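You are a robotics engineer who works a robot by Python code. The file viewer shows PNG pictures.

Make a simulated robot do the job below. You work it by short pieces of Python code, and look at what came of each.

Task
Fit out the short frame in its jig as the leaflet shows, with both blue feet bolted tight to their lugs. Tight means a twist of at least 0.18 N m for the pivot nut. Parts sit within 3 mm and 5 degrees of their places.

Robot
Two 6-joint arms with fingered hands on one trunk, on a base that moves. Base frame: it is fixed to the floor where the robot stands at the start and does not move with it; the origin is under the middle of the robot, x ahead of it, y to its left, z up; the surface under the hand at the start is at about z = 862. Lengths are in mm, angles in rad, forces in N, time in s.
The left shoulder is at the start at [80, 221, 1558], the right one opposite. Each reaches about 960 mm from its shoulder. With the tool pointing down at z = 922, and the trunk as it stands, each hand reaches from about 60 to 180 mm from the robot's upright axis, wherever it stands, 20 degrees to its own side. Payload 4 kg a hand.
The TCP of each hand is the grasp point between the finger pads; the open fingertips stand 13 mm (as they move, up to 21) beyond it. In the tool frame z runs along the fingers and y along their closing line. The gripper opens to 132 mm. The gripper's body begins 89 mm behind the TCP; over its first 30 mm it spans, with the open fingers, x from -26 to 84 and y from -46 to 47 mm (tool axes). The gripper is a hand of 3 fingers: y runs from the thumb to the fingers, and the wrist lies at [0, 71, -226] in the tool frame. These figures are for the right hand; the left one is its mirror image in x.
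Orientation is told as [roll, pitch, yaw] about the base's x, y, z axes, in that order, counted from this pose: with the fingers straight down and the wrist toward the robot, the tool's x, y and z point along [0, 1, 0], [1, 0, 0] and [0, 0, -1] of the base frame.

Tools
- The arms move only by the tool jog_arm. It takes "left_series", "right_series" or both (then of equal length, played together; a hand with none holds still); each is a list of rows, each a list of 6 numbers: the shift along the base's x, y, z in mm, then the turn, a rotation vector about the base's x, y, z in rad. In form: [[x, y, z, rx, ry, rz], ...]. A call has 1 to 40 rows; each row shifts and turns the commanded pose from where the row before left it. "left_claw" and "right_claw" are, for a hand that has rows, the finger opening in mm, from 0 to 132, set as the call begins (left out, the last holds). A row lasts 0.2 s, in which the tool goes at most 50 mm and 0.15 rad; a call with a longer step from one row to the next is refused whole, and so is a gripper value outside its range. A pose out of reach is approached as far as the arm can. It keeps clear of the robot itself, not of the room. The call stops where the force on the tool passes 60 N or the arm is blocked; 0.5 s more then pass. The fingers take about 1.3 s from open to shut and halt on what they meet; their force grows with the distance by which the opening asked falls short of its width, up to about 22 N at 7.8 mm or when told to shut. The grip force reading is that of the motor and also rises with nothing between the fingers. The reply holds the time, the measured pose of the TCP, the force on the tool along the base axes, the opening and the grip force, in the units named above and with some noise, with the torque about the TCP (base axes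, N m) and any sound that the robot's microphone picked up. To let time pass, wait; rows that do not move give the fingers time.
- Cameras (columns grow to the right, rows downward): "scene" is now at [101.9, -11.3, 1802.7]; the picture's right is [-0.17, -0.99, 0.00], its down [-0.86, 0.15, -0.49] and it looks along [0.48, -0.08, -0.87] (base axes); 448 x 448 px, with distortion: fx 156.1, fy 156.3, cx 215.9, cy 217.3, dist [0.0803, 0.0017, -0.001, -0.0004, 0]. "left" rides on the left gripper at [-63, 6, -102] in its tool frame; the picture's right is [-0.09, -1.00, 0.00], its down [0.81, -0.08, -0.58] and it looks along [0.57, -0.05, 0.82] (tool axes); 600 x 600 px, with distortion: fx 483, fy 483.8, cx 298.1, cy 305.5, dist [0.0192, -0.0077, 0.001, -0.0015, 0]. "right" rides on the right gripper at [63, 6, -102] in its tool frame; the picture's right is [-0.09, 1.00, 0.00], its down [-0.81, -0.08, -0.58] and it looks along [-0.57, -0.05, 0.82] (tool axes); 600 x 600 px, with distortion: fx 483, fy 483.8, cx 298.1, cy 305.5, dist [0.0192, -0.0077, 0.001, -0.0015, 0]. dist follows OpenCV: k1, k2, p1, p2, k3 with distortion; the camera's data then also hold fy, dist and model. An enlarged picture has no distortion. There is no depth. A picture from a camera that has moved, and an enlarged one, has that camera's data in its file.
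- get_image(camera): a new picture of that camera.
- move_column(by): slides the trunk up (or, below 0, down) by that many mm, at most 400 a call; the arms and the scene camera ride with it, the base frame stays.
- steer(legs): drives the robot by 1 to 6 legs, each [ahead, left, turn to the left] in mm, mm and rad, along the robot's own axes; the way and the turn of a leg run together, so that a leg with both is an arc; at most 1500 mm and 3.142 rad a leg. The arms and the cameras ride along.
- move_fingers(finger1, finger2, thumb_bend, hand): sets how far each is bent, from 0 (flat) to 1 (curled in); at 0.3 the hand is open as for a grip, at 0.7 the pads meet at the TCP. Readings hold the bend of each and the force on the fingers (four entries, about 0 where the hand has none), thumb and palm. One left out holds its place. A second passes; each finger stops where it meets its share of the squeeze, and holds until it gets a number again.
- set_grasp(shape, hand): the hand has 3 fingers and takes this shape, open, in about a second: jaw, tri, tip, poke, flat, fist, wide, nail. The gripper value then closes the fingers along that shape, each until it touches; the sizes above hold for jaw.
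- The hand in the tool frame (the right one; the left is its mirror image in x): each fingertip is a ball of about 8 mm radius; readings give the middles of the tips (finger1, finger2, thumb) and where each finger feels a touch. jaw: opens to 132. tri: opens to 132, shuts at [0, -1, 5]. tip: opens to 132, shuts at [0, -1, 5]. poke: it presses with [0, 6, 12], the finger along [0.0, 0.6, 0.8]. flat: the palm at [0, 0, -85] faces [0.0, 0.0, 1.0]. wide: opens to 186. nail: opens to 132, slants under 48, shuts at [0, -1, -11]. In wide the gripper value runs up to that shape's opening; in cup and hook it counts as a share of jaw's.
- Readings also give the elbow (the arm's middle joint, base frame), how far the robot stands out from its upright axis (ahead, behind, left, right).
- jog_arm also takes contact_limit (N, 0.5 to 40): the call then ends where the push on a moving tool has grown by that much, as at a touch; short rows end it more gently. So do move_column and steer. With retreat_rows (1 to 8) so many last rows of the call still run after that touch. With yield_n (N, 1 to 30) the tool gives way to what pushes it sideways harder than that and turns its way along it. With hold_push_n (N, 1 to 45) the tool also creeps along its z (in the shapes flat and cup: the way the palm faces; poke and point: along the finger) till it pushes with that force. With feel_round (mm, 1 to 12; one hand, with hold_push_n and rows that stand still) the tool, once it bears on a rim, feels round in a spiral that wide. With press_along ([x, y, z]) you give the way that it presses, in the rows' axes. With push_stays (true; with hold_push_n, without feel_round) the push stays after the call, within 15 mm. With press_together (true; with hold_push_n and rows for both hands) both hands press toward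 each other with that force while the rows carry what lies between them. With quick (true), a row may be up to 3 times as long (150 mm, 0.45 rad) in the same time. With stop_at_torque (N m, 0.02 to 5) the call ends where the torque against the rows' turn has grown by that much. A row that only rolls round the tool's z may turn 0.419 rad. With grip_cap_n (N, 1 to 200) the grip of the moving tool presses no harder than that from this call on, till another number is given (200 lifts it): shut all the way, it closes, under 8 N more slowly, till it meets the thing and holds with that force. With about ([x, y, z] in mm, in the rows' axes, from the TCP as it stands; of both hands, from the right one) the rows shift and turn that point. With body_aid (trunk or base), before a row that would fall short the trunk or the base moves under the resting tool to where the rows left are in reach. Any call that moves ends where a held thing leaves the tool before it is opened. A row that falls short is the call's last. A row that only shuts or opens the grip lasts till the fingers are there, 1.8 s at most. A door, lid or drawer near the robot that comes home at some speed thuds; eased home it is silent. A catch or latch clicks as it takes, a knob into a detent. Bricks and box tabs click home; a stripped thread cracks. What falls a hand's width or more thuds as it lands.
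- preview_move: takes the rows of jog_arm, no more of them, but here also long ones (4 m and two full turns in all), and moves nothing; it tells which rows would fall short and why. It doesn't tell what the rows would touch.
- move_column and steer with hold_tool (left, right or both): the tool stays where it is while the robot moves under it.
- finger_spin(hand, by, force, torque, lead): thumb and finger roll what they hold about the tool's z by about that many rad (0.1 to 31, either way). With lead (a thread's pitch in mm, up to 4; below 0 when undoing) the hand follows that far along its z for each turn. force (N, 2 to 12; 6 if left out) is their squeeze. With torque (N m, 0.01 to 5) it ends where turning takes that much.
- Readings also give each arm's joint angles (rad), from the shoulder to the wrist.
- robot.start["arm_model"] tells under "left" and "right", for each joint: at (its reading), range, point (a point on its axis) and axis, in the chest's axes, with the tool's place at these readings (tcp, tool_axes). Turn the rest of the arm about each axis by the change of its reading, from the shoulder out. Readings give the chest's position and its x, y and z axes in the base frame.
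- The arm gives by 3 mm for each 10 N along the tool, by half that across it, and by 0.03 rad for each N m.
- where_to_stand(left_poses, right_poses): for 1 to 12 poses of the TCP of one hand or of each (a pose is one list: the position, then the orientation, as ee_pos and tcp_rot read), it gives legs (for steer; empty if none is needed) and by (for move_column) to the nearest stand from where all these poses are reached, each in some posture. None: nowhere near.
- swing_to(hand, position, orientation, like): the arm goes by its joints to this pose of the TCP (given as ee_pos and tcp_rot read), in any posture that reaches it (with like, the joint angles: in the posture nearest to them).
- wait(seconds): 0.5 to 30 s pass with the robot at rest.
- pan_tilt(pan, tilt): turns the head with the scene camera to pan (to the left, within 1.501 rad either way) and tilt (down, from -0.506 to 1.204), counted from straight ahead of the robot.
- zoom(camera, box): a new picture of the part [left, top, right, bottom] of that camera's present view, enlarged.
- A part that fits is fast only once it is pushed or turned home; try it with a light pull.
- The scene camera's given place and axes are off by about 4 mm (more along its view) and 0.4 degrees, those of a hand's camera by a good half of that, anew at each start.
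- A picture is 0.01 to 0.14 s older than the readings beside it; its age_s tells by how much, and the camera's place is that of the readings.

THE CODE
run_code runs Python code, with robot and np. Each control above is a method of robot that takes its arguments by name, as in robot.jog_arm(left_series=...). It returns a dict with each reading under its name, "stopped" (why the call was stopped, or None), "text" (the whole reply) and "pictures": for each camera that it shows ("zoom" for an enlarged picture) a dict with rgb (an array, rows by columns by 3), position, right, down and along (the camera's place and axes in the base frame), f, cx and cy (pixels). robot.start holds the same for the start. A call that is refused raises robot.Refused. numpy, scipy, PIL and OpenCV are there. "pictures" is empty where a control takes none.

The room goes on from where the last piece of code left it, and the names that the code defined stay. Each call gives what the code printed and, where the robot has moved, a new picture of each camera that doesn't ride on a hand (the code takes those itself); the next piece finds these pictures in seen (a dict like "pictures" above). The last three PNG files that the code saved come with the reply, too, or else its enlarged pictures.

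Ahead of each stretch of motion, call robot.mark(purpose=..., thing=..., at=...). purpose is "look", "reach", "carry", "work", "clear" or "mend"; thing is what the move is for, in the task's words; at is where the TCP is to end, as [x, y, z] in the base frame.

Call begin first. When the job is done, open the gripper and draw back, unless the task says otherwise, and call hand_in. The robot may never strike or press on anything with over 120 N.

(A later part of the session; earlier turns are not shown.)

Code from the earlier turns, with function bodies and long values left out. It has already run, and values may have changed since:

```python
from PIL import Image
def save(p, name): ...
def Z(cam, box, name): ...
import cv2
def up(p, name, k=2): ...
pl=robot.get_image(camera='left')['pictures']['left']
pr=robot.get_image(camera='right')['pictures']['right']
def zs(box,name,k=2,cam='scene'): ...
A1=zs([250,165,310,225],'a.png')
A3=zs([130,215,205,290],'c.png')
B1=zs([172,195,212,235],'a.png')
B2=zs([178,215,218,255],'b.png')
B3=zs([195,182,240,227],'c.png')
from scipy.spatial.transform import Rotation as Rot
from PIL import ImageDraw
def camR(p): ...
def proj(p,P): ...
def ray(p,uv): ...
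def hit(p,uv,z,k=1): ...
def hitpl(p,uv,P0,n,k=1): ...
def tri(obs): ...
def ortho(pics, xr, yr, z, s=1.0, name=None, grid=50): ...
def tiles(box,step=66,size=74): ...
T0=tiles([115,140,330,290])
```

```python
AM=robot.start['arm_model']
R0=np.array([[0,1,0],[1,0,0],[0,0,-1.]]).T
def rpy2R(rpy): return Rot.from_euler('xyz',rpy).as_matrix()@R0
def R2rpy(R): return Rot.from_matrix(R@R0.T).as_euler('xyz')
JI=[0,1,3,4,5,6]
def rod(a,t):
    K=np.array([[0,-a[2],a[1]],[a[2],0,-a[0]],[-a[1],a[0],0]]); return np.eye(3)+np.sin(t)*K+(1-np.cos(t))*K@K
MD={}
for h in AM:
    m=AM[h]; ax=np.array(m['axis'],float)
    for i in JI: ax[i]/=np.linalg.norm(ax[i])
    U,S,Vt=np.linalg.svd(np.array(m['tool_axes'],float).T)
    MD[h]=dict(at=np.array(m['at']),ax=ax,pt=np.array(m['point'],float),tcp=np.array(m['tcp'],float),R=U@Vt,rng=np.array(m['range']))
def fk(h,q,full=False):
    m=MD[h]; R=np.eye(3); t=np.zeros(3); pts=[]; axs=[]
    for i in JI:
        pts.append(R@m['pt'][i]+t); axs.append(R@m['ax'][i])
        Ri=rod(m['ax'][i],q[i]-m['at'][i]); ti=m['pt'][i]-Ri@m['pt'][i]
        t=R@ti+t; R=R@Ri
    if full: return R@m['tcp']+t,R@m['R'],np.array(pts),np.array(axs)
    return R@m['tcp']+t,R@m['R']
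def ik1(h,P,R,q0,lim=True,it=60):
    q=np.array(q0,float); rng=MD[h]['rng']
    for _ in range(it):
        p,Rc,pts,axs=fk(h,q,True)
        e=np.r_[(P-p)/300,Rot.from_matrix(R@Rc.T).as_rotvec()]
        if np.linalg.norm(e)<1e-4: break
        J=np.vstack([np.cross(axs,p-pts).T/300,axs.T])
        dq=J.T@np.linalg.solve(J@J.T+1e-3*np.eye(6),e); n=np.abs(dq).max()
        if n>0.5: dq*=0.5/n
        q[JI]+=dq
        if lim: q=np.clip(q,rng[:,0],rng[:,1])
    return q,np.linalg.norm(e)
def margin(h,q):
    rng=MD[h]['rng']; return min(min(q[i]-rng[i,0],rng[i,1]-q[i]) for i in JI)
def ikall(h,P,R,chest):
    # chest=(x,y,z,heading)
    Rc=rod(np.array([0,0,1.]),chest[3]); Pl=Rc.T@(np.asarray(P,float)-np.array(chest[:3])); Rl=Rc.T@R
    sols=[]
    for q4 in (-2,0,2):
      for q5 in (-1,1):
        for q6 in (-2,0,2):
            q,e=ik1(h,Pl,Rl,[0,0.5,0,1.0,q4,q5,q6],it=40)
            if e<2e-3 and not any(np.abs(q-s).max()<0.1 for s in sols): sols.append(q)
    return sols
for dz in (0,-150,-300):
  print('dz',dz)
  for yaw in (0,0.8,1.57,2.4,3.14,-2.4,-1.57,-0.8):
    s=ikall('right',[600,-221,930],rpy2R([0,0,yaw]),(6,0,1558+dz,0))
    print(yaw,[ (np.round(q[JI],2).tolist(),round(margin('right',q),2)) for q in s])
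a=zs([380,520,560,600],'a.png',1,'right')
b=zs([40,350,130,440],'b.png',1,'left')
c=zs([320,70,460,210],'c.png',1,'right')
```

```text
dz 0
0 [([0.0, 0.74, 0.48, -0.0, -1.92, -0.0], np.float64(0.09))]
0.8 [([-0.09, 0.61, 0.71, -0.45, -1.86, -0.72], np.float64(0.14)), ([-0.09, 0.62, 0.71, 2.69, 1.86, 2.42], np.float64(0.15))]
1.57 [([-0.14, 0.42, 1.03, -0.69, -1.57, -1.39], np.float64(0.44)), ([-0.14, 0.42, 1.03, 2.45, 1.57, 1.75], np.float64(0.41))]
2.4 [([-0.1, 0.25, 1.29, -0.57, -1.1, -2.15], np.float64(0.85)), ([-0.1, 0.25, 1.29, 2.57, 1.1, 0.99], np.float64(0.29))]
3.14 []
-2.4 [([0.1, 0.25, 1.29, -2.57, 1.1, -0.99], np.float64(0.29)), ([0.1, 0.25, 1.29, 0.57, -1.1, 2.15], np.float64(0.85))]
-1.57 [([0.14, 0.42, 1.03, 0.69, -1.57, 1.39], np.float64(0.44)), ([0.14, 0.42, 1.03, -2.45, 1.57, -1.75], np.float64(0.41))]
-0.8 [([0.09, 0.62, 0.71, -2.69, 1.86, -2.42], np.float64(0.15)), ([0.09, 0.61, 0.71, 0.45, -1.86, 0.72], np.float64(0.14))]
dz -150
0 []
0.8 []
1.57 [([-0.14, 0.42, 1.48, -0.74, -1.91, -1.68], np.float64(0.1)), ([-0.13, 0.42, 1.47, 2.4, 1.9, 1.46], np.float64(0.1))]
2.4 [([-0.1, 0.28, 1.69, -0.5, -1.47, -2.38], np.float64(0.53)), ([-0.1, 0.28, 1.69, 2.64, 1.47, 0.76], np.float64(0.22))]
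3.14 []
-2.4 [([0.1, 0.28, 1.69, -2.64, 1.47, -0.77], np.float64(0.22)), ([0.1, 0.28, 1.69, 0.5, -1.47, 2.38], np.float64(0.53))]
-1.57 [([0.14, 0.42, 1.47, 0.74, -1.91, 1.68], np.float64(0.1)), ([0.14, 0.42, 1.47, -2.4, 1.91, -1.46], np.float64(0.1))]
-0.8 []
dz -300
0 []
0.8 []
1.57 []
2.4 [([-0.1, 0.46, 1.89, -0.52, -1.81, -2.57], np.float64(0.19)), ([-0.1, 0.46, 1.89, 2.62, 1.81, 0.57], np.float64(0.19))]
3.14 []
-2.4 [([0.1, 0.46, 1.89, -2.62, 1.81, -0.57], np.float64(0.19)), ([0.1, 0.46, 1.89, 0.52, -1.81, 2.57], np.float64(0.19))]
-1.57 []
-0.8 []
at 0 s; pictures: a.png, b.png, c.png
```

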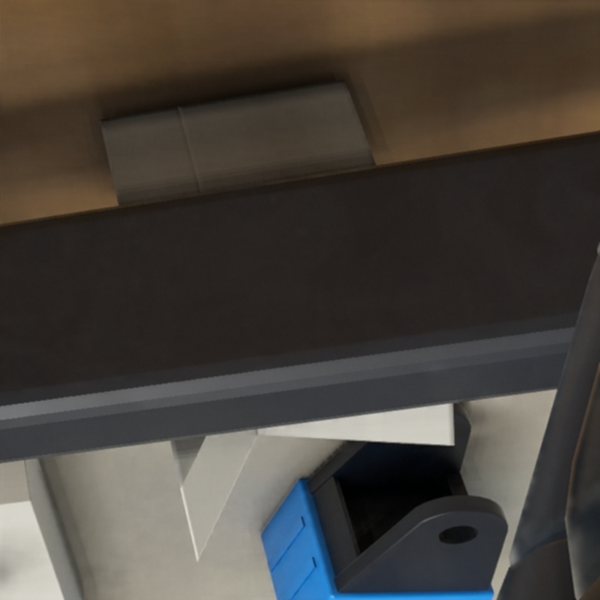

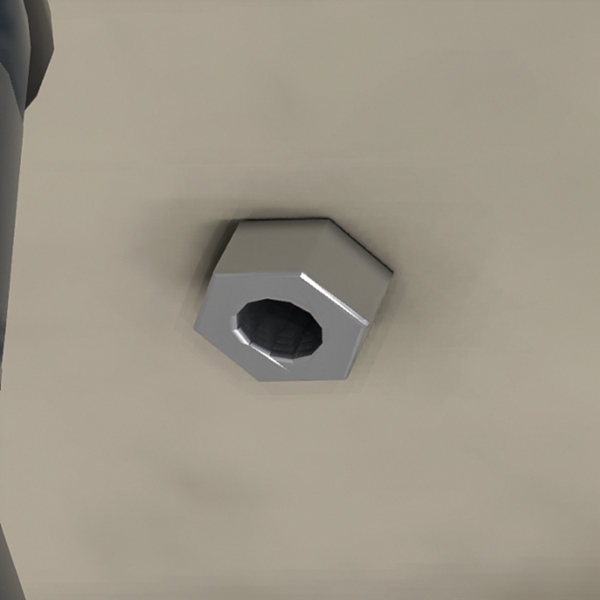

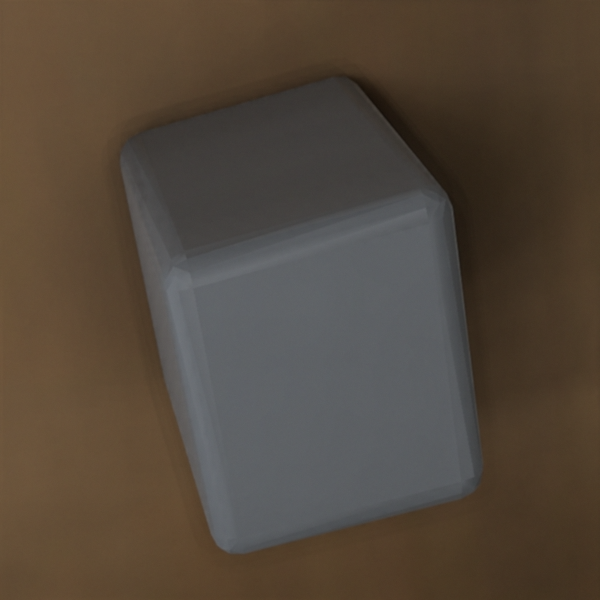

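```python
print('leg L floor',hit(A3,(555,840),0,2), 'edge',hit(A3,(68,812),862,2),hit(A3,(890,520),862,2))
Q=zs([170,230,300,360],'a.png')
for P in ([880,-110,930],[950,-110,930],[1020,190,875],[1100,-110,930],[1200,-110,930]):
    try:
        r=robot.where_to_stand(right_poses=[P+[0,0,1.75]])
        print(P,{k:v for k,v in r.items() if k not in('pictures',)})
    except Exception as e: print(P,e)
L1=zs([184,130,204,150],'b.png')
```

```text
leg L floor [353.72 360.8    0.  ] edge [283.49 403.52 862.  ] [352.51  11.59 862.  ]
[880, -110, 930] {'stopped': None, 'text': 'legs: [[225.0, 0.0, 0.0], [0.0, 0.0, 0.262]]\nby: -200.0', 'legs': [[225.0, 0.0, 0.0], [0.0, 0.0, 0.262]], 'by': -200.0}
[950, -110, 930] {'stopped': None, 'text': 'legs: [[300.0, 0.0, 0.0], [0.0, 0.0, 0.262]]\nby: -200.0', 'legs': [[300.0, 0.0, 0.0], [0.0, 0.0, 0.262]], 'by': -200.0}
[1020, 190, 875] {'stopped': None, 'text': 'legs: [[600.0, 750.0, 0.0]]\nby: -100.0', 'legs': [[600.0, 750.0, 0.0]], 'by': -100.0}
[1100, -110, 930] {'stopped': None, 'text': 'legs: [[375.0, 0.0, 0.0], [0.0, 0.0, 0.262]]\nby: -200.0', 'legs': [[375.0, 0.0, 0.0], [0.0, 0.0, 0.262]], 'by': -200.0}
[1200, -110, 930] {'stopped': None, 'text': 'legs: None\nby: None', 'legs': None, 'by': None}
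at 0 s; pictures: scene, a.png, b.png
```

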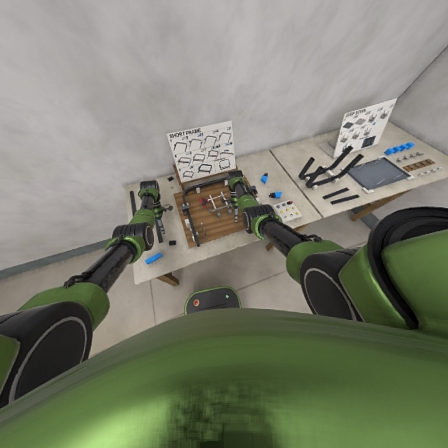

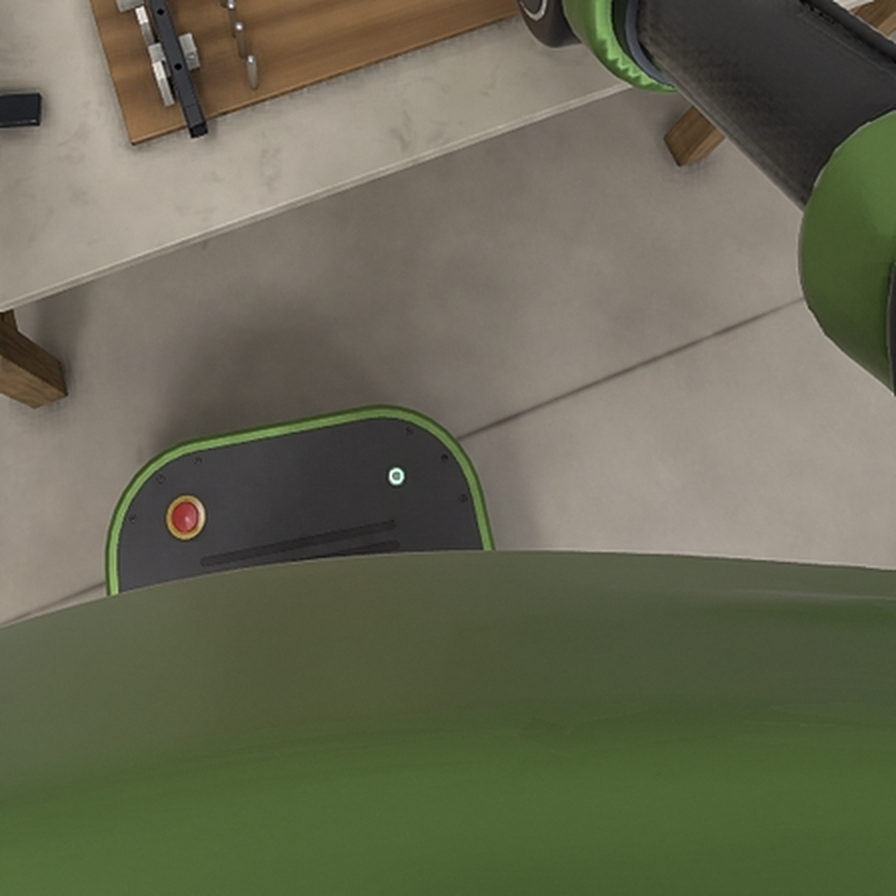

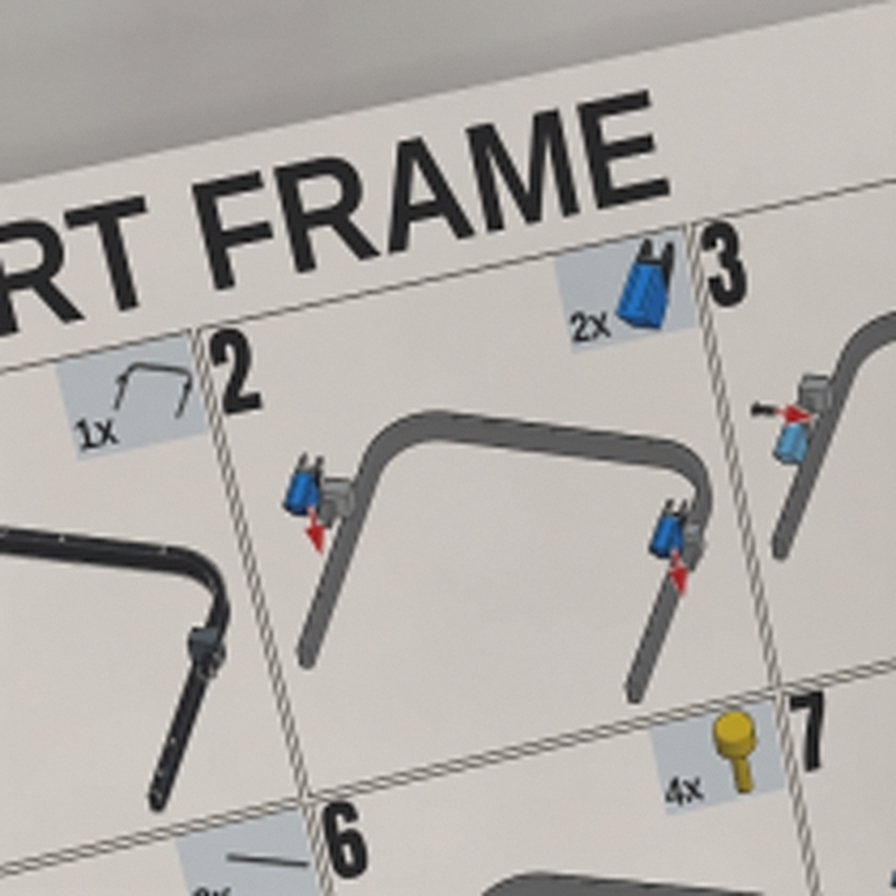

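```python
for i in range(3):
    r=robot.get_image(camera='right'); p=r['pictures']['right']; print(p['position'],p['right']*1000,p['along']*1000,[k for k in r.keys()][:6], r.get('right_ee_pos'))
print(r['text'])
print('nut2',hit(pl,(83,393),868),'bar holes',hit(pl,(493,281),872),hit(pl,(491,460),872))
print('leg holes z?',[ (z,np.linalg.norm(hit(pr,(241,583),z)-hit(pr,(345,570),z)),hit(pr,(241,583),z)) for z in (915,925,935)])
print('left leg',[ (z,np.linalg.norm(hit(B2,(340,306),z,2)-hit(B2,(396,482),z,2)),hit(B2,(396,482),z,2)) for z in (915,925,935)])
print('cap corner tri', tri([(pr,(430,185)),(B3,(730,575),2)]))
print('wrench', hit(pr,(548,190),890))
print('foot hole',tri([(pr,(517,592)),(A1,(328,434),2)]))
```

```text
[ 605.2 -157.5 1044.5] [995.6 -93.9  -1.9] [ -55.6 -572.3 -818.1] ['stopped', 'text', 'taken', 'pictures'] None
[ 605.2 -157.5 1044.5] [995.6 -93.9  -1.9] [ -55.6 -572.3 -818.1] ['stopped', 'text', 'taken', 'pictures'] None
[ 605.2 -157.5 1044.5] [995.6 -93.9  -1.9] [ -55.6 -572.3 -818.1] ['stopped', 'text', 'taken', 'pictures'] None
taken
nut2 [699.6  344.96 868.  ] bar holes [515.15 257.19 872.  ] [478.05 372.55 872.  ]
leg holes z? [(915, np.float64(57.368201008723574), array([ 548.42, -428.09,  915.  ])), (925, np.float64(52.93822409685302), array([ 552.81, -407.19,  925.  ])), (935, np.float64(48.50824718498247), array([ 557.19, -386.3 ,  935.  ]))]
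left leg [(915, np.float64(55.61815821000621), array([476.83,  47.67, 915.  ])), (925, np.float64(54.991615929843825), array([472.6,  47. , 925. ])), (935, np.float64(54.36507364968154), array([468.38,  46.34, 935.  ]))]
cap corner tri (array([ 642.49, -219.99,  878.68]), [5.87, 5.87])
wrench [ 682.17 -226.45  890.  ]
foot hole (array([ 724.09, -526.61,  882.64]), [1.42, 1.42])
at 0 s; pictures: none, as the robot has not moved
```

```python
TH=np.radians(10.0); O=np.array([887.,-115.,0])
def setJ():
    global U,V,Zv,RJ
    U=np.array([np.cos(TH),np.sin(TH),0]); V=np.array([-np.sin(TH),np.cos(TH),0]); Zv=np.array([0,0,1.]); RJ=np.array([U,V,Zv]).T
setJ()
def W(u,v=None,z=None):
    p=np.array(u,float) if v is None else np.array([u,v,z],float)
    return O+p@RJ.T
def J(P): return (np.asarray(P,float)-O)@RJ
print('table legs',J(hit(Q,(682,163),0,2)),J(hit(Q,(665,135),0,2)),J(hit(Q,(67,392),0,2)),J(hit(Q,(35,405),0,2)))
print('holes',J([474,47.3,921]),J([551,-415.6,921]))
for v in (-238,-245,-252): print('lug hole R',J(hitpl(A1,(85,408),W(0,v,0),V,2)))
for z in (950,960,970,980):
    print(z,'L box',[J(hit(B1,uv,z,2))[:2] for uv in [(205,261),(327,225),(347,287),(225,324)]])
    print(z,'R box',[J(hit(A1,uv,z,2))[:2] for uv in [(8,320),(80,300),(100,334),(27,356)]])
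```

```text
table legs [-439.05 -526.67    0.  ] [-385.76 -523.34    0.  ] [-438.62  533.42    0.  ] [-440.1   583.46    0.  ]
holes [-378.54  231.55  921.  ] [-383.09 -237.69  921.  ]
lug hole R [-216.91 -238.    947.31]
lug hole R [-209.01 -245.    934.74]
lug hole R [-201.1  -252.    922.17]
950 L box [array([-159.99,  262.22]), array([-159.83,  225.9 ]), array([-182.5 ,  225.89]), array([-182.85,  261.93])]
950 R box [array([-160.61, -226.02]), array([-161.14, -262.76]), array([-182.46, -262.33]), array([-182.72, -224.97])]
960 L box [array([-166.97,  261.94]), array([-166.81,  226.05]), array([-189.21,  226.04]), array([-189.56,  261.65])]
960 R box [array([-167.59, -220.57]), array([-168.11, -256.88]), array([-189.17, -256.45]), array([-189.44, -219.53])]
970 L box [array([-173.95,  261.66]), array([-173.8,  226.2]), array([-195.93,  226.19]), array([-196.28,  261.38])]
970 R box [array([-174.56, -215.12]), array([-175.07, -251.  ]), array([-195.89, -250.58]), array([-196.15, -214.1 ])]
980 L box [array([-180.93,  261.38]), array([-180.78,  226.34]), array([-202.65,  226.34]), array([-202.99,  261.1 ])]
980 R box [array([-181.53, -209.67]), array([-182.04, -245.12]), array([-202.61, -244.71]), array([-202.86, -208.67])]
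at 0 s; pictures: none, as the robot has not moved
```

```python
def Rzy(z,y):
    z=np.array(z,float); z/=np.linalg.norm(z); y=np.array(y,float); y-=z*(y@z); y/=np.linalg.norm(y)
    return RJ@np.array([np.cross(y,z),y,z]).T
def Rdown(a):  # a = direction of tool y in jig frame, degrees
    a=np.radians(a); return Rzy([0,0,-1],[np.cos(a),np.sin(a),0])
def chestJ(u,v,z,hd=0):
    p=W(u,v,z); return (p[0],p[1],z,TH+hd)
def best(h,P,R,ch,front=True):
    s=ikall(h,P,R,ch)
    if front: s=[q for q in s if q[5]<0.3] or s
    return [(np.round(q[JI],1).tolist(),round(float(margin(h,q)),2)) for q in s]
poses=[('farfoot','right',W(-70,-415,880),Rdown(50)),
 ('nearfoot','right',W(-240,-430,880),Rdown(165)),
 ('placeR','right',W(-255,-250,940),Rzy([0,1,0],[0,0,1])),
 ('bolt','right',W(-420,-380,905),Rdown(90)),
 ('nutR','left',W(-210,-225,937),Rzy([0,-1,0],[0,0,1])),
 ('nutR2','left',W(-210,-225,937),Rzy([0,-1,0],[-1,0,0])),
 ('nutR3','left',W(-210,-225,937),Rzy([0,-1,0],[1,0,0])),
 ('boltL','right',W(-210,265,937),Rzy([0,-1,0],[0,0,1])),
 ('boltL','left',W(-210,265,937),Rzy([0,-1,0],[0,0,1])),
]
import time
t=time.time()
for st in [(-620,-180,1500),(-620,-180,1400),(-620,0,1450)]:
    print(st)
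    for n,h,P,R in poses: print('  ',n,best(h,P,R,chestJ(*st)))
print(time.time()-t)
```

```text
(-620, -180, 1500)
   farfoot [([-0.1, 0.4, 1.1, -0.5, -2.0, -0.9], 0.04)]
   nearfoot [([0.0, -0.4, 2.0, -0.2, -0.9, -2.9], 0.14)]
   placeR [([0.3, -0.2, 1.5, 0.8, -1.6, -1.9], 0.39)]
   bolt [([-0.6, -0.6, 2.2, -0.6, -2.0, -1.0], 0.06)]
   nutR [([-0.1, -0.1, 1.4, 0.9, -1.3, -1.7], 0.68)]
   nutR2 [([-0.2, -0.2, 1.3, 2.0, -0.8, 2.5], 0.51)]
   nutR3 []
   boltL []
   boltL []
(-620, -180, 1400)
   farfoot []
   nearfoot [([0.0, -0.4, 2.3, -0.1, -1.2, -2.9], 0.08)]
   placeR [([0.3, -0.2, 1.9, 0.9, -1.8, -1.7], 0.2)]
   bolt []
   nutR [([-0.1, -0.1, 1.8, 0.9, -1.5, -1.4], 0.49)]
   nutR2 [([-0.2, -0.3, 1.7, 1.8, -0.7, 2.9], 0.1)]
   nutR3 []
   boltL []
   boltL []
(-620, 0, 1450)
   farfoot [([0.3, 0.4, 1.2, -0.7, -1.9, -1.3], 0.13)]
   nearfoot [([0.7, -0.2, 2.0, 0.3, -1.1, 2.7], 0.32)]
   placeR []
   bolt [([0.6, -0.6, 2.3, -0.6, -1.3, -2.1], 0.24)]
   nutR [([-0.6, 0.1, 1.4, 0.8, -1.1, -1.2], 0.94)]
   nutR2 [([-0.7, -0.0, 1.3, 2.6, -0.3, 2.1], 0.26)]
   nutR3 [([-0.5, 0.4, 0.8, 1.5, -1.8, -0.4], 0.25)]
   boltL []
   boltL [([0.7, 0.2, 1.3, 0.7, -2.0, -2.1], 0.02)]
5.491242170333862
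at 0 s; pictures: none, as the robot has not moved
```

```python
from scipy.spatial.transform import Slerp
S=dict(robot.start); CMD={}
def pose(h,r=None):
    r=r or S; return np.array(r[h+'_ee_pos'],float), rpy2R(r[h+'_tcp_rot'])
def sync(*hs):
    for h in hs or ('left','right'): CMD[h]=pose(h)
sync()
def chest():
    c=S['chest position']; return (c[0],c[1],c[2],S['robot x, y, heading'][2])
def upd(r):
    for k,v in r.items():
        if k not in('pictures',): S[k]=v
    return r
def rv(Ra,Rb): return Rot.from_matrix(Rb@Ra.T).as_rotvec()
def show(*hs):
    for h in hs or ('left','right'):
        P,R=pose(h); Pc,Rc=CMD[h]
        print(h,'J',J(P),'err',(P-Pc)@RJ,'rot err',rv(Rc,R)@RJ*57.3,'F',np.array(S[h+'_contact_force'])@RJ,'T',np.array(S[h+'_torque'])@RJ,'w',S[h+'_width'],'g',S[h+'_finger_force'],'q',np.array(S[h+'_joint angles'])[JI])
    print(' t',S['time_s'],'stopped:',S['stopped'],'chest z',S['chest position'][2], {k:v for k,v in S.items() if 'sound' in k or 'heard' in k})
def dense(h,wps,vmax,wmax,blend,start=None):
    P,R=start or CMD[h]; pts=[(P,R)]+[(np.asarray(p,float) if p is not None else None,r) for p,r in wps]
    for i in range(1,len(pts)):
        pts[i]=(pts[i][0] if pts[i][0] is not None else pts[i-1][0], pts[i][1] if pts[i][1] is not None else pts[i-1][1])
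    Ps=[pts[0][0]]; Qs=[Rot.from_matrix(pts[0][1]).as_quat()]
    for (a,Ra),(b,Rb) in zip(pts[:-1],pts[1:]):
        w=rv(Ra,Rb); n=max(1,int(np.ceil(20*max(np.linalg.norm(b-a)/vmax,np.linalg.norm(w)/wmax))))
        for k in range(1,n+1):
            Ps.append(a+(b-a)*k/n); q=(Rot.from_rotvec(w*k/n)*Rot.from_matrix(Ra)).as_quat()
            Qs.append(q if q@Qs[-1]>0 else -q)
    A=np.hstack([np.array(Ps),np.array(Qs)]); m=int(blend*20)
    if m>1:
        A=np.vstack([np.repeat(A[:1],m-1,0),A,np.repeat(A[-1:],m-1,0)]); ker=np.ones(m)/m
        A=np.stack([np.convolve(A[:,j],ker,'valid') for j in range(7)],1)
    return A
def sample(A,n):
    t=np.linspace(0,len(A)-1,n+1); B=np.stack([np.interp(t,np.arange(len(A)),A[:,j]) for j in range(7)],1)
    Ps=B[:,:3]; Rs=Rot.from_quat(B[:,3:]).as_matrix()
    rows=[np.r_[Ps[i+1]-Ps[i],rv(Rs[i],Rs[i+1])].tolist() for i in range(n)]
    return rows,Ps,Rs
def simq(h,Ps,Rs,ch=None,q=None):
    ch=ch or chest(); Rc=rod(np.array([0,0,1.]),ch[3]); q=np.array(S[h+'_joint angles'] if q is None else q,float); ms=[]; es=[]; dq=0
    for P,R in zip(Ps[1:],Rs[1:]):
        q2,e=ik1(h,Rc.T@(P-np.array(ch[:3])),Rc.T@R,q); dq=max(dq,np.abs(q2-q).max()); q=q2; ms.append(margin(h,q)); es.append(e)
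    return q,np.array(ms),np.array(es),dq
def plan(left=None,right=None,v=42,w=0.135,blend=2):
    D={h:dense(h,x,v,w,blend) for h,x in (('left',left),('right',right)) if x is not None}
    n=max(int(np.ceil((len(A)-1)/20)) for A in D.values()); n=max(n,1)
    return {h:sample(A,n) for h,A in D.items()}
def check(PL,prev=True):
    for h,(rows,Ps,Rs) in PL.items():
        q,ms,es,dq=simq(h,Ps,Rs); print(h,len(rows),'rows; end q',q[JI],'min margin %.2f@%d'%(ms.min(),ms.argmin()),'max err %.3f'%es.max(),'dq %.2f'%dq)
    if prev and len(rows)<=40:
        print(robot.preview_move(**{h+'_series':PL[h][0] for h in PL})['text'])
def run(PL,lc=None,rc=None,quiet=False,**kw):
    n=len(next(iter(PL.values()))[0]); r=None
    k=int(np.ceil(n/40)); cuts=np.linspace(0,n,k+1).round().astype(int)
    for a,b in zip(cuts[:-1],cuts[1:]):
        args={h+'_series':PL[h][0][a:b] for h in PL}
        if a==0:
            if lc is not None: args['left_claw']=lc
            if rc is not None: args['right_claw']=rc
        r=upd(robot.jog_arm(**args,**kw))
        if r['stopped'] or 'hold_push_n' in kw or 'yield_n' in kw: sync(*PL)
        else:
            for h in PL: CMD[h]=(PL[h][1][b],PL[h][2][b])
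        if r['stopped']: break
    if not quiet: show(*PL); extra(r)
    return r
KNOWN=set(robot.start.keys())
def extra(r):
    for line in r['text'].split('\n'):
        if line.split(':')[0] not in KNOWN: print('   >',line)
def go(h,wps,claw=None,v=42,w=0.135,blend=2,**kw):
    PL=plan(**{h:wps},v=v,w=w,blend=blend)
    return run(PL,**({'lc':claw} if h=='left' else {'rc':claw}),**kw)
def cam(h,name=None,k=1):
    p=robot.get_image(camera=h)['pictures'][h]
    if name: up(p,name,k)
    return p
def Ryaw(a): return rpy2R([0,0,np.radians(a)])
PL=plan(left=[([590,230,1000],Ryaw(-45)),([430,330,1060],Ryaw(-115))],
        right=[([580,-225,1000],Ryaw(50)),([480,-245,1030],Ryaw(110)),([400,-270,1030],Ryaw(160))])
check(PL)
```

```text
left 23 rows; end q [ 0.14 -0.12  2.1  -0.57 -1.56 -2.27] min margin 0.00@1 max err 0.156 dq 0.13
right 23 rows; end q [ 0.1  -0.33  2.19 -0.17 -1.19 -2.88] min margin 0.00@0 max err 0.159 dq 0.16
left hand would fall short: row 2, 3, 4, 5, 6, 7, 8, 9, 10, 11, 12, 13, 14, 15, 16, 17, 18, 19, 20, 21, 22 (row 2: joint 5 at its end (1 is at the shoulder); short by 5.0 mm and 0.052 rad; another posture of the arm reaches the last pose; with body_aid the robot looks for a place from which the rows are in reach)
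right hand would fall short: row 2, 3, 4, 5, 6, 7, 8, 9, 10, 11, 12, 13, 14, 15, 16, 17, 18, 19, 20, 21 (row 2: joint 5 at its end (1 is at the shoulder); short by 9.0 mm and 0.105 rad; another posture of the arm reaches the last pose; with body_aid the robot looks for a place from which the rows are in reach)
left fingertips at the last pose, as now bent (base frame): [[385.0, 268.0, 1056.0], [406.0, 257.0, 1056.0], [459.0, 398.0, 1057.0]]
right fingertips at the last pose, as now bent (base frame): [[324.0, -255.0, 1027.0], [333.0, -233.0, 1027.0], [468.0, -295.0, 1028.0]]
at 0 s; pictures: scene
```

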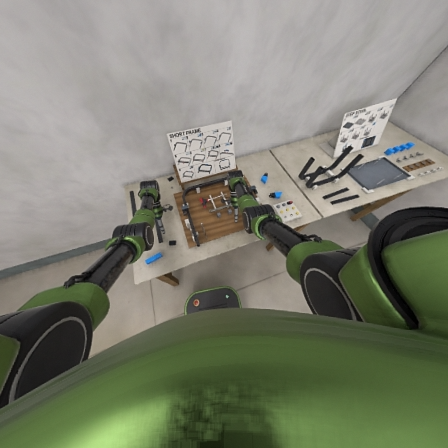

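```python
def tilt(R,axis,deg): 
    a=np.asarray(axis,float); return rod(a/np.linalg.norm(a),np.radians(deg))@R
def toW(h,q,ch=None):
    ch=ch or chest(); Rc=rod(np.array([0,0,1.]),ch[3]); p,R=fk(h,q); return Rc@p+np.array(ch[:3]),Rc@R
def ikW(h,P,R,q0=None,ch=None):
    ch=ch or chest(); Rc=rod(np.array([0,0,1.]),ch[3])
    return ik1(h,Rc.T@(np.asarray(P,float)-np.array(ch[:3])),Rc.T@R,S[h+'_joint angles'] if q0 is None else q0,it=150)
PL=plan(left=[([610,225,985],tilt(Ryaw(-15),[0,1,0],-14)),([540,270,1040],tilt(Ryaw(-65),[0,1,0],-18)),([430,330,1060],Ryaw(-118))],
        right=[([610,-221,985],tilt(Ryaw(15),[0,1,0],-14)),([540,-235,1030],tilt(Ryaw(70),[0,1,0],-16)),([400,-270,1030],Ryaw(158))])
check(PL)
```

```text
left 24 rows; end q [ 0.15 -0.13  2.11 -0.54 -1.53 -2.32] min margin 0.00@0 max err 0.092 dq 0.17
right 24 rows; end q [ 0.09 -0.33  2.19 -0.2  -1.2  -2.84] min margin 0.00@0 max err 0.091 dq 0.19
left hand would fall short: row 2, 3, 4, 5, 6, 7, 8, 9, 10, 11, 12, 13, 14, 15, 16, 17, 18, 19, 20, 21, 22, 23 (row 2: joint 5 at its end (1 is at the shoulder); short by 9.0 mm and 0.052 rad; another posture of the arm reaches the last pose; with body_aid the robot looks for a place from which the rows are in reach)
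right hand would fall short: row 1, 2, 3, 4, 5, 6, 7, 8, 9, 10, 11, 12, 13, 14, 15, 16, 17, 18, 19, 20, 21 (row 1: joint 5 at its end (1 is at the shoulder); short by 4.0 mm and 0.017 rad; another posture of the arm reaches the last pose; with body_aid the robot looks for a place from which the rows are in reach)
left fingertips at the last pose, as now bent (base frame): [[382.0, 270.0, 1056.0], [403.0, 259.0, 1056.0], [462.0, 396.0, 1057.0]]
right fingertips at the last pose, as now bent (base frame): [[325.0, -252.0, 1027.0], [334.0, -230.0, 1027.0], [467.0, -297.0, 1028.0]]
at 0 s; pictures: scene
```

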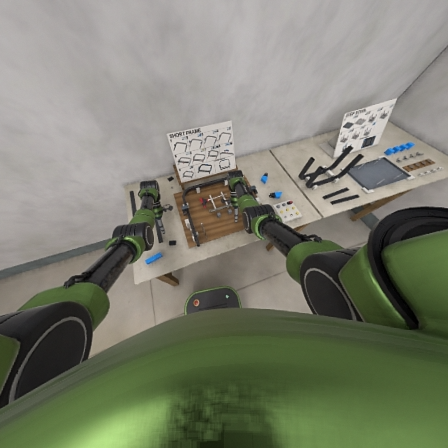

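```python
def jw(h,targets,q0=None,ch=None,n=8):
    # joint-space waypoints; targets: (P,R) or (P,R,qguess) or q
    q=np.array(S[h+'_joint angles'] if q0 is None else q0,float); out=[]
    for T in targets:
        if len(T)==7: q2=np.array(T,float); last=toW(h,q2,ch)
        else:
            g=q.copy()
            if len(T)>2: g[JI]=T[2]
            q2,e=ikW(h,T[0],T[1],g,ch); last=(np.asarray(T[0],float),T[1])
            if e>3e-3: print('IK FAIL',h,e,q2[JI])
        for k in range(1,n): out.append(toW(h,q+(q2-q)*k/n,ch))
        out.append(last); q=q2
    return out
def handpts(h,width=132):
    s=1 if h=='right' else -1; w=width/2+17
    P=[[x,y,z] for x in(-21,21) for y in(w,) for z in (13,-60)]+[[0,-w,13],[0,-w,-60]]
    P+=[[x,y,z] for x in(-28,28) for y in(-47,47) for z in (-89,-138)]
    P+=[[s*x,y,z] for x in(50,86) for y in(-14,26) for z in (-89,-122)]
    P+=[[x,71+y,-226+z] for x in(-55,55) for y in(-45,45) for z in (-45,45)]
    return np.array(P,float)
def low(PL,width=132):
    for h,(rows,Ps,Rs) in PL.items():
        H=handpts(h,width); o=[]
        for P,R in zip(Ps,Rs):
            X=H@R.T+P; o.append(J(X[X[:,2].argmin()]).round().astype(int).tolist())
        print(h,'lowest pts',o[::2])
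PL=plan(left=jw('left',[([430,330,1060],Ryaw(-122),[.15,-.13,2.1,-.5,-1.5,-2.3])]),
        right=jw('right',[([400,-270,1030],Ryaw(158),[.1,-.33,2.2,-.2,-1.2,-2.8])]))
check(PL); low(PL)
```

```text
left 25 rows; end q [ 0.16 -0.14  2.12 -0.51 -1.5  -2.38] min margin 0.01@1 max err 0.000 dq 0.11
right 25 rows; end q [ 0.09 -0.33  2.19 -0.2  -1.2  -2.84] min margin 0.01@0 max err 0.000 dq 0.12
every row is in reach
left fingertips at the last pose, as now bent (base frame): [[378.0, 274.0, 1056.0], [398.0, 261.0, 1056.0], [467.0, 394.0, 1057.0]]
right fingertips at the last pose, as now bent (base frame): [[325.0, -253.0, 1027.0], [334.0, -231.0, 1027.0], [468.0, -298.0, 1028.0]]
left lowest pts [[-145, 345, 930], [-301, 399, 926], [-290, 407, 916], [-281, 418, 910], [-274, 430, 908], [-269, 443, 910], [-268, 459, 917], [-270, 477, 928], [-274, 495, 944], [-282, 516, 964], [-292, 537, 989], [-304, 560, 1019], [-316, 577, 1044]]
right lowest pts [[-223, -90, 929], [-380, -42, 920], [-372, -43, 903], [-367, -45, 890], [-366, -48, 883], [-367, -51, 881], [-372, -56, 884], [-380, -62, 893], [-389, -70, 907], [-399, -79, 926], [-411, -90, 951], [-423, -101, 982], [-434, -111, 1013]]
at 0 s; pictures: scene
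```

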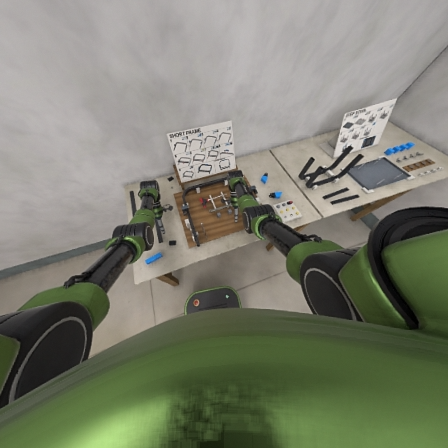

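```python
def jw(h,targets,q0=None,ch=None,n=10,zsafe=None,width=132,extra_pts=None):
    q=np.array(S[h+'_joint angles'] if q0 is None else q0,float); out=[]; H=handpts(h,width)
    if extra_pts is not None: H=np.vstack([H,extra_pts])
    def lowz(qq):
        P,R=toW(h,qq,ch); return (H@R.T+P)[:,2].min()
    for T in targets:
        if len(T)==7: q2=np.array(T,float); last=toW(h,q2,ch)
        else:
            g=q.copy()
            if len(T)>2: g[JI]=T[2]
            q2,e=ikW(h,T[0],T[1],g,ch); last=(np.asarray(T[0],float),T[1])
            if e>3e-3: print('IK FAIL',h,e,q2[JI])
        z0,z1=lowz(q),lowz(q2)
        for k in range(1,n):
            s=k/n; qq=q+(q2-q)*s
            need=z0+(z1-z0)*s
            if zsafe: need=max(need,min(zsafe,z0+(zsafe-z0)*s*3.3 if z0<zsafe else zsafe,z1+(zsafe-z1)*(1-s)*3.3 if z1<zsafe else zsafe))
            for _ in range(200):
                if lowz(qq)>=need: break
                qq[1]+=0.002; qq[3]+=0.002
            out.append(toW(h,qq,ch))
        out.append(last); q=q2
    return out
PL=plan(left=jw('left',[([430,330,1060],Ryaw(-122),[.15,-.13,2.1,-.5,-1.5,-2.3])],zsafe=980),
        right=jw('right',[([400,-270,1030],Ryaw(158),[.1,-.33,2.2,-.2,-1.2,-2.8])],zsafe=980))
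check(PL,False); low(PL)
t=robot.preview_move(left_series=PL['left'][0],right_series=PL['right'][0])['text']; print(t)
if t.startswith('every row'):
    robot.mark(purpose='reach',thing='blue foot',at=W(-230,-440,1030).tolist())
    r=run(PL)
```

```text
left 26 rows; end q [ 0.16 -0.14  2.12 -0.51 -1.5  -2.38] min margin 0.01@1 max err 0.000 dq 0.11
right 26 rows; end q [ 0.09 -0.33  2.19 -0.2  -1.2  -2.84] min margin 0.01@0 max err 0.000 dq 0.12
left lowest pts [[-145, 345, 930], [-290, 396, 935], [-253, 398, 948], [-222, 404, 961], [-201, 413, 973], [-192, 427, 979], [-194, 443, 984], [-198, 461, 993], [-209, 481, 1003], [-224, 503, 1014], [-246, 526, 1025], [-274, 549, 1034], [-304, 571, 1043], [-444, 470, 1047]]
right lowest pts [[-223, -90, 929], [-361, -45, 936], [-317, -53, 949], [-285, -60, 962], [-265, -66, 974], [-259, -71, 980], [-266, -75, 981], [-281, -79, 982], [-299, -84, 986], [-321, -91, 993], [-348, -97, 1000], [-380, -104, 1008], [-417, -110, 1014], [-566, -6, 1017]]
every row is in reach
left fingertips at the last pose, as now bent (base frame): [[378.0, 274.0, 1056.0], [398.0, 261.0, 1056.0], [467.0, 394.0, 1057.0]]
right fingertips at the last pose, as now bent (base frame): [[325.0, -253.0, 1027.0], [334.0, -231.0, 1027.0], [468.0, -298.0, 1028.0]]
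left J [-374.02  517.51 1061.9 ] err [-1.23 -0.09  1.9 ] rot err [0.03 0.12 0.02] F [ 0.44 -0.38  0.7 ] T [ 0.04  0.03 -0.01] w 132.0 g 0.1 q [ 0.16 -0.14  2.13 -0.51 -1.5  -2.38]
right J [-507.9   -66.72 1031.6 ] err [-1.38  1.36  1.6 ] rot err [ 0.06  0.1  -0.15] F [0.76 0.88 0.  ] T [-0.03  0.02 -0.01] w 132.0 g 0.1 q [ 0.09 -0.33  2.2  -0.21 -1.21 -2.83]
 t 6.5 stopped: None chest z 1558.2 {}
   > left joints allow a turn about the tool's z of: [0.524, -0.873]
   > right joints allow a turn about the tool's z of: [1.396, 0.0]
at 6 s; pictures: scene
```

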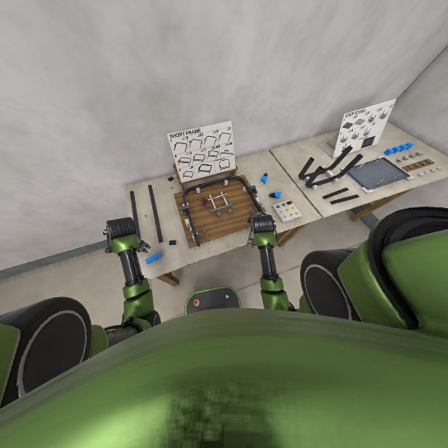

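```python
def orthoJ(pics,ur,vr,z,s=1.0,name=None,grid=50,plane='uv'):
    a=np.arange(ur[1],ur[0],-1/s); b=np.arange(vr[1],vr[0],-1/s)
    A,B=np.meshgrid(a,b,indexing='ij'); C=np.full_like(A,z)
    if plane=='uv': P=np.stack([A,B,C],-1)
    elif plane=='zu': P=np.stack([B,C,A],-1)   # up = z, left = +u, plane v=const
    elif plane=='zv': P=np.stack([C,B,A],-1)   # up = z, left = +v, plane u=const
    P=O+P@RJ.T
    out=np.zeros(A.shape+(3,),np.uint8)
    for p in pics:
        uv=proj(p,P).astype(np.float32); im=np.asarray(p['rgb']).astype(np.uint8)
        w=cv2.remap(im,uv[...,0],uv[...,1],cv2.INTER_CUBIC)
        m=(uv[...,0]>=1)&(uv[...,0]<im.shape[1]-2)&(uv[...,1]>=1)&(uv[...,1]<im.shape[0]-2)
        out[m]=w[m]
    I=Image.fromarray(out); D=ImageDraw.Draw(I,'RGBA')
    if grid:
        for x in np.arange(np.ceil(ur[0]/grid)*grid,ur[1],grid):
            D.line([(0,(ur[1]-x)*s),(I.width,(ur[1]-x)*s)],fill=(255,255,0,50)); D.text((2,(ur[1]-x)*s),'%g'%x,fill=(255,60,60,255))
        for y in np.arange(np.ceil(vr[0]/grid)*grid,vr[1],grid):
            D.line([((vr[1]-y)*s,0),((vr[1]-y)*s,I.height)],fill=(255,255,0,50)); D.text(((vr[1]-y)*s+2,2),'%g'%y,fill=(255,60,60,255))
    if name: I.save(name)
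    return I
T1=tiles([115,120,320,280])
orthoJ(T1,(-540,240),(-560,640),865,1.25,'a.png')
D1=zs([240,180,280,220],'b.png')
```

```text
at 6 s; pictures: a.png, b.png
```

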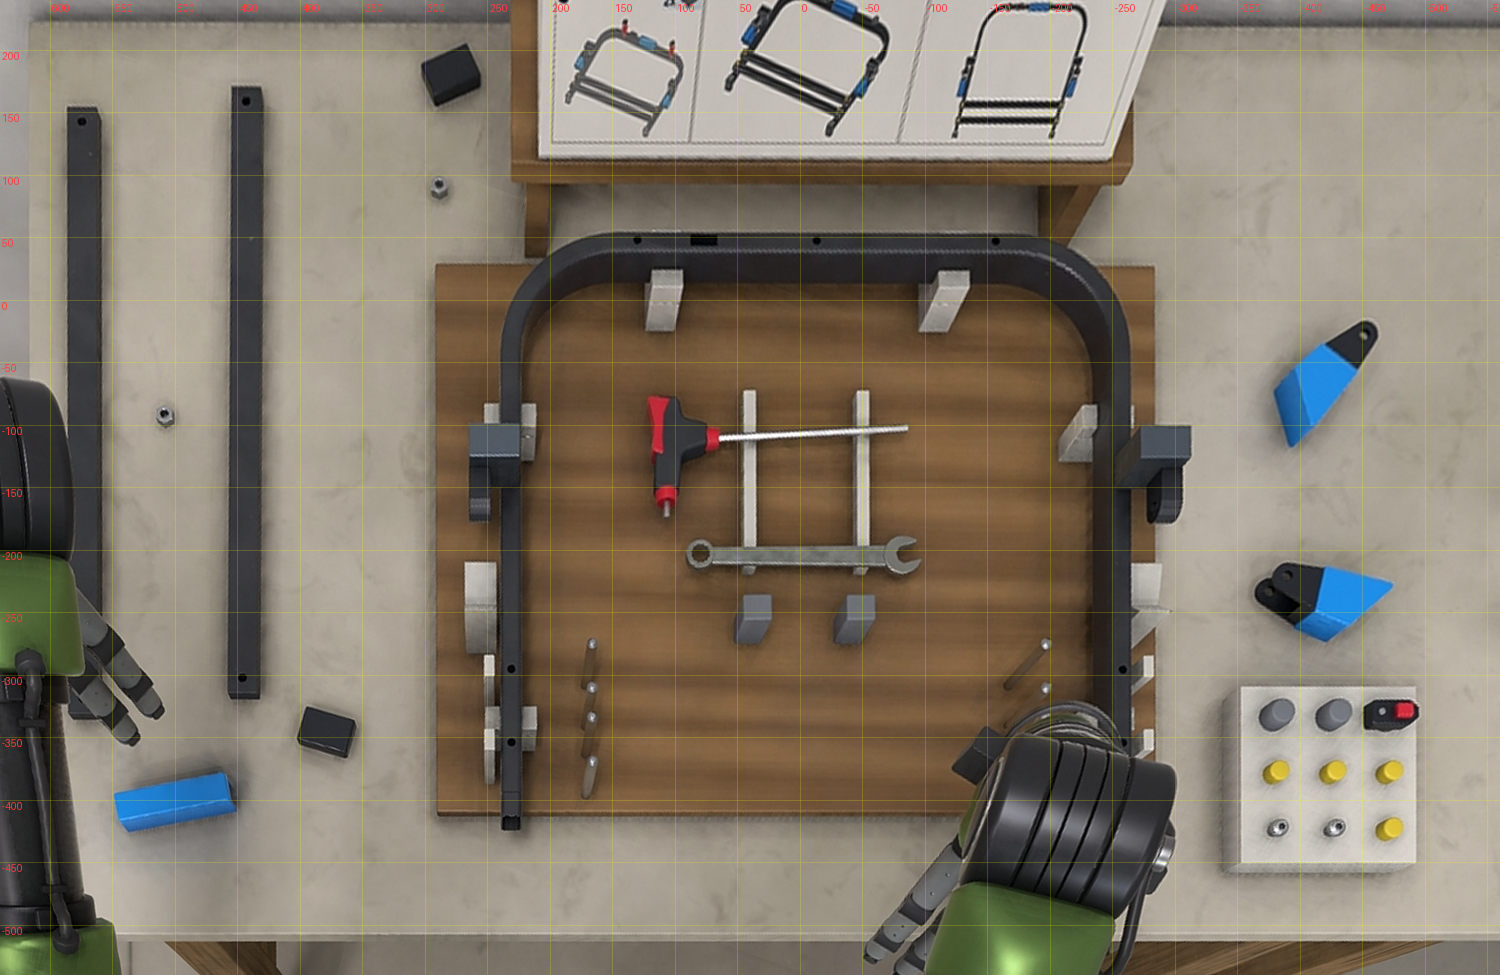

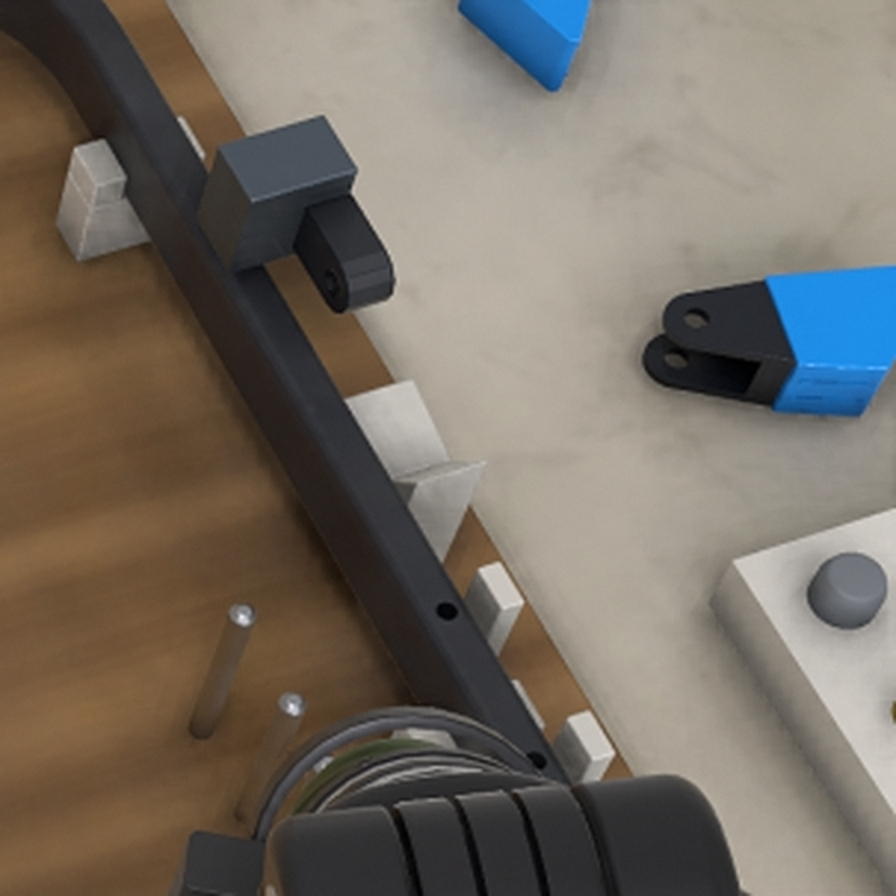

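```python
def drive(u,v,hd=0.0,**kw):
    x,y,a=S['robot x, y, heading']; T=W(u,v,0)[:2]-np.array([x,y]); th=TH+hd-a
    c,s=np.cos(a),np.sin(a); d=np.array([c*T[0]+s*T[1],-s*T[0]+c*T[1]])
    if abs(th)>1e-4:
        M=np.array([[np.sin(th),-(1-np.cos(th))],[1-np.cos(th),np.sin(th)]])/th; d=np.linalg.solve(M,d)
    r=upd(robot.steer(legs=[[float(d[0]),float(d[1]),float(th)]],**kw)); sync(); 
    x,y,a=S['robot x, y, heading']; print('base J',J([x,y,0])[:2],'hd',np.degrees(a-TH)); show(); extra(r); return r
robot.mark(purpose='reach',thing='blue foot',at=W(-230,-440,1030).tolist())
r=drive(-630,-170)
P1=cam('right','a.png',1)
```

```text
base J [-630.23 -169.64] hd -0.20242170326292183
left J [-195.73  157.48 1061.8 ] err [0. 0. 0.] rot err [0. 0. 0.] F [ 0.71 -0.02  0.3 ] T [-0.01 -0.02 -0.01] w 132.0 g 0.1 q [ 0.16 -0.14  2.13 -0.51 -1.5  -2.38]
right J [-229.78 -442.22 1030.6 ] err [0. 0. 0.] rot err [0. 0. 0.] F [ 0.26 -0.25 -0.9 ] T [0.01 0.01 0.  ] w 132.0 g 0.0 q [ 0.09 -0.33  2.2  -0.21 -1.21 -2.83]
 t 9.9 stopped: None chest z 1557.9 {}
at 10 s; pictures: scene, a.png
```

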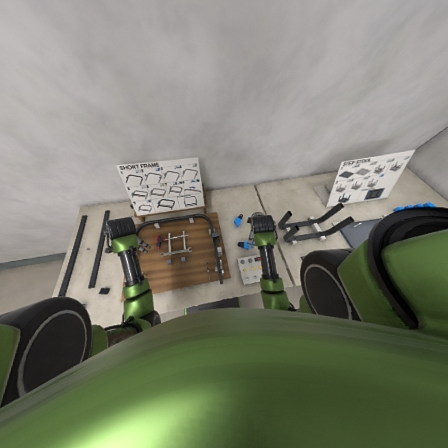

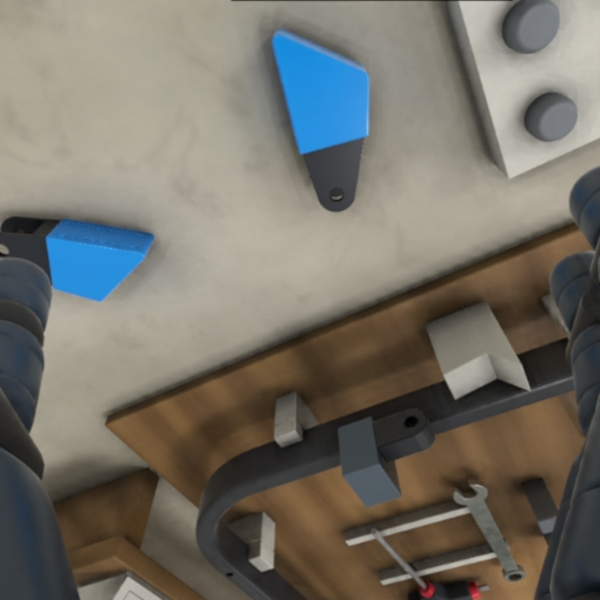

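```python
E1=zs([330,290,550,510],'a.png',2,'right')
E2=zs([220,20,420,220],'b.png',2,'right')
T2=tiles([50,150,300,310])
E3=zs([135,155,175,195],'c.png')
```

```text
at 10 s; pictures: a.png, b.png, c.png
```

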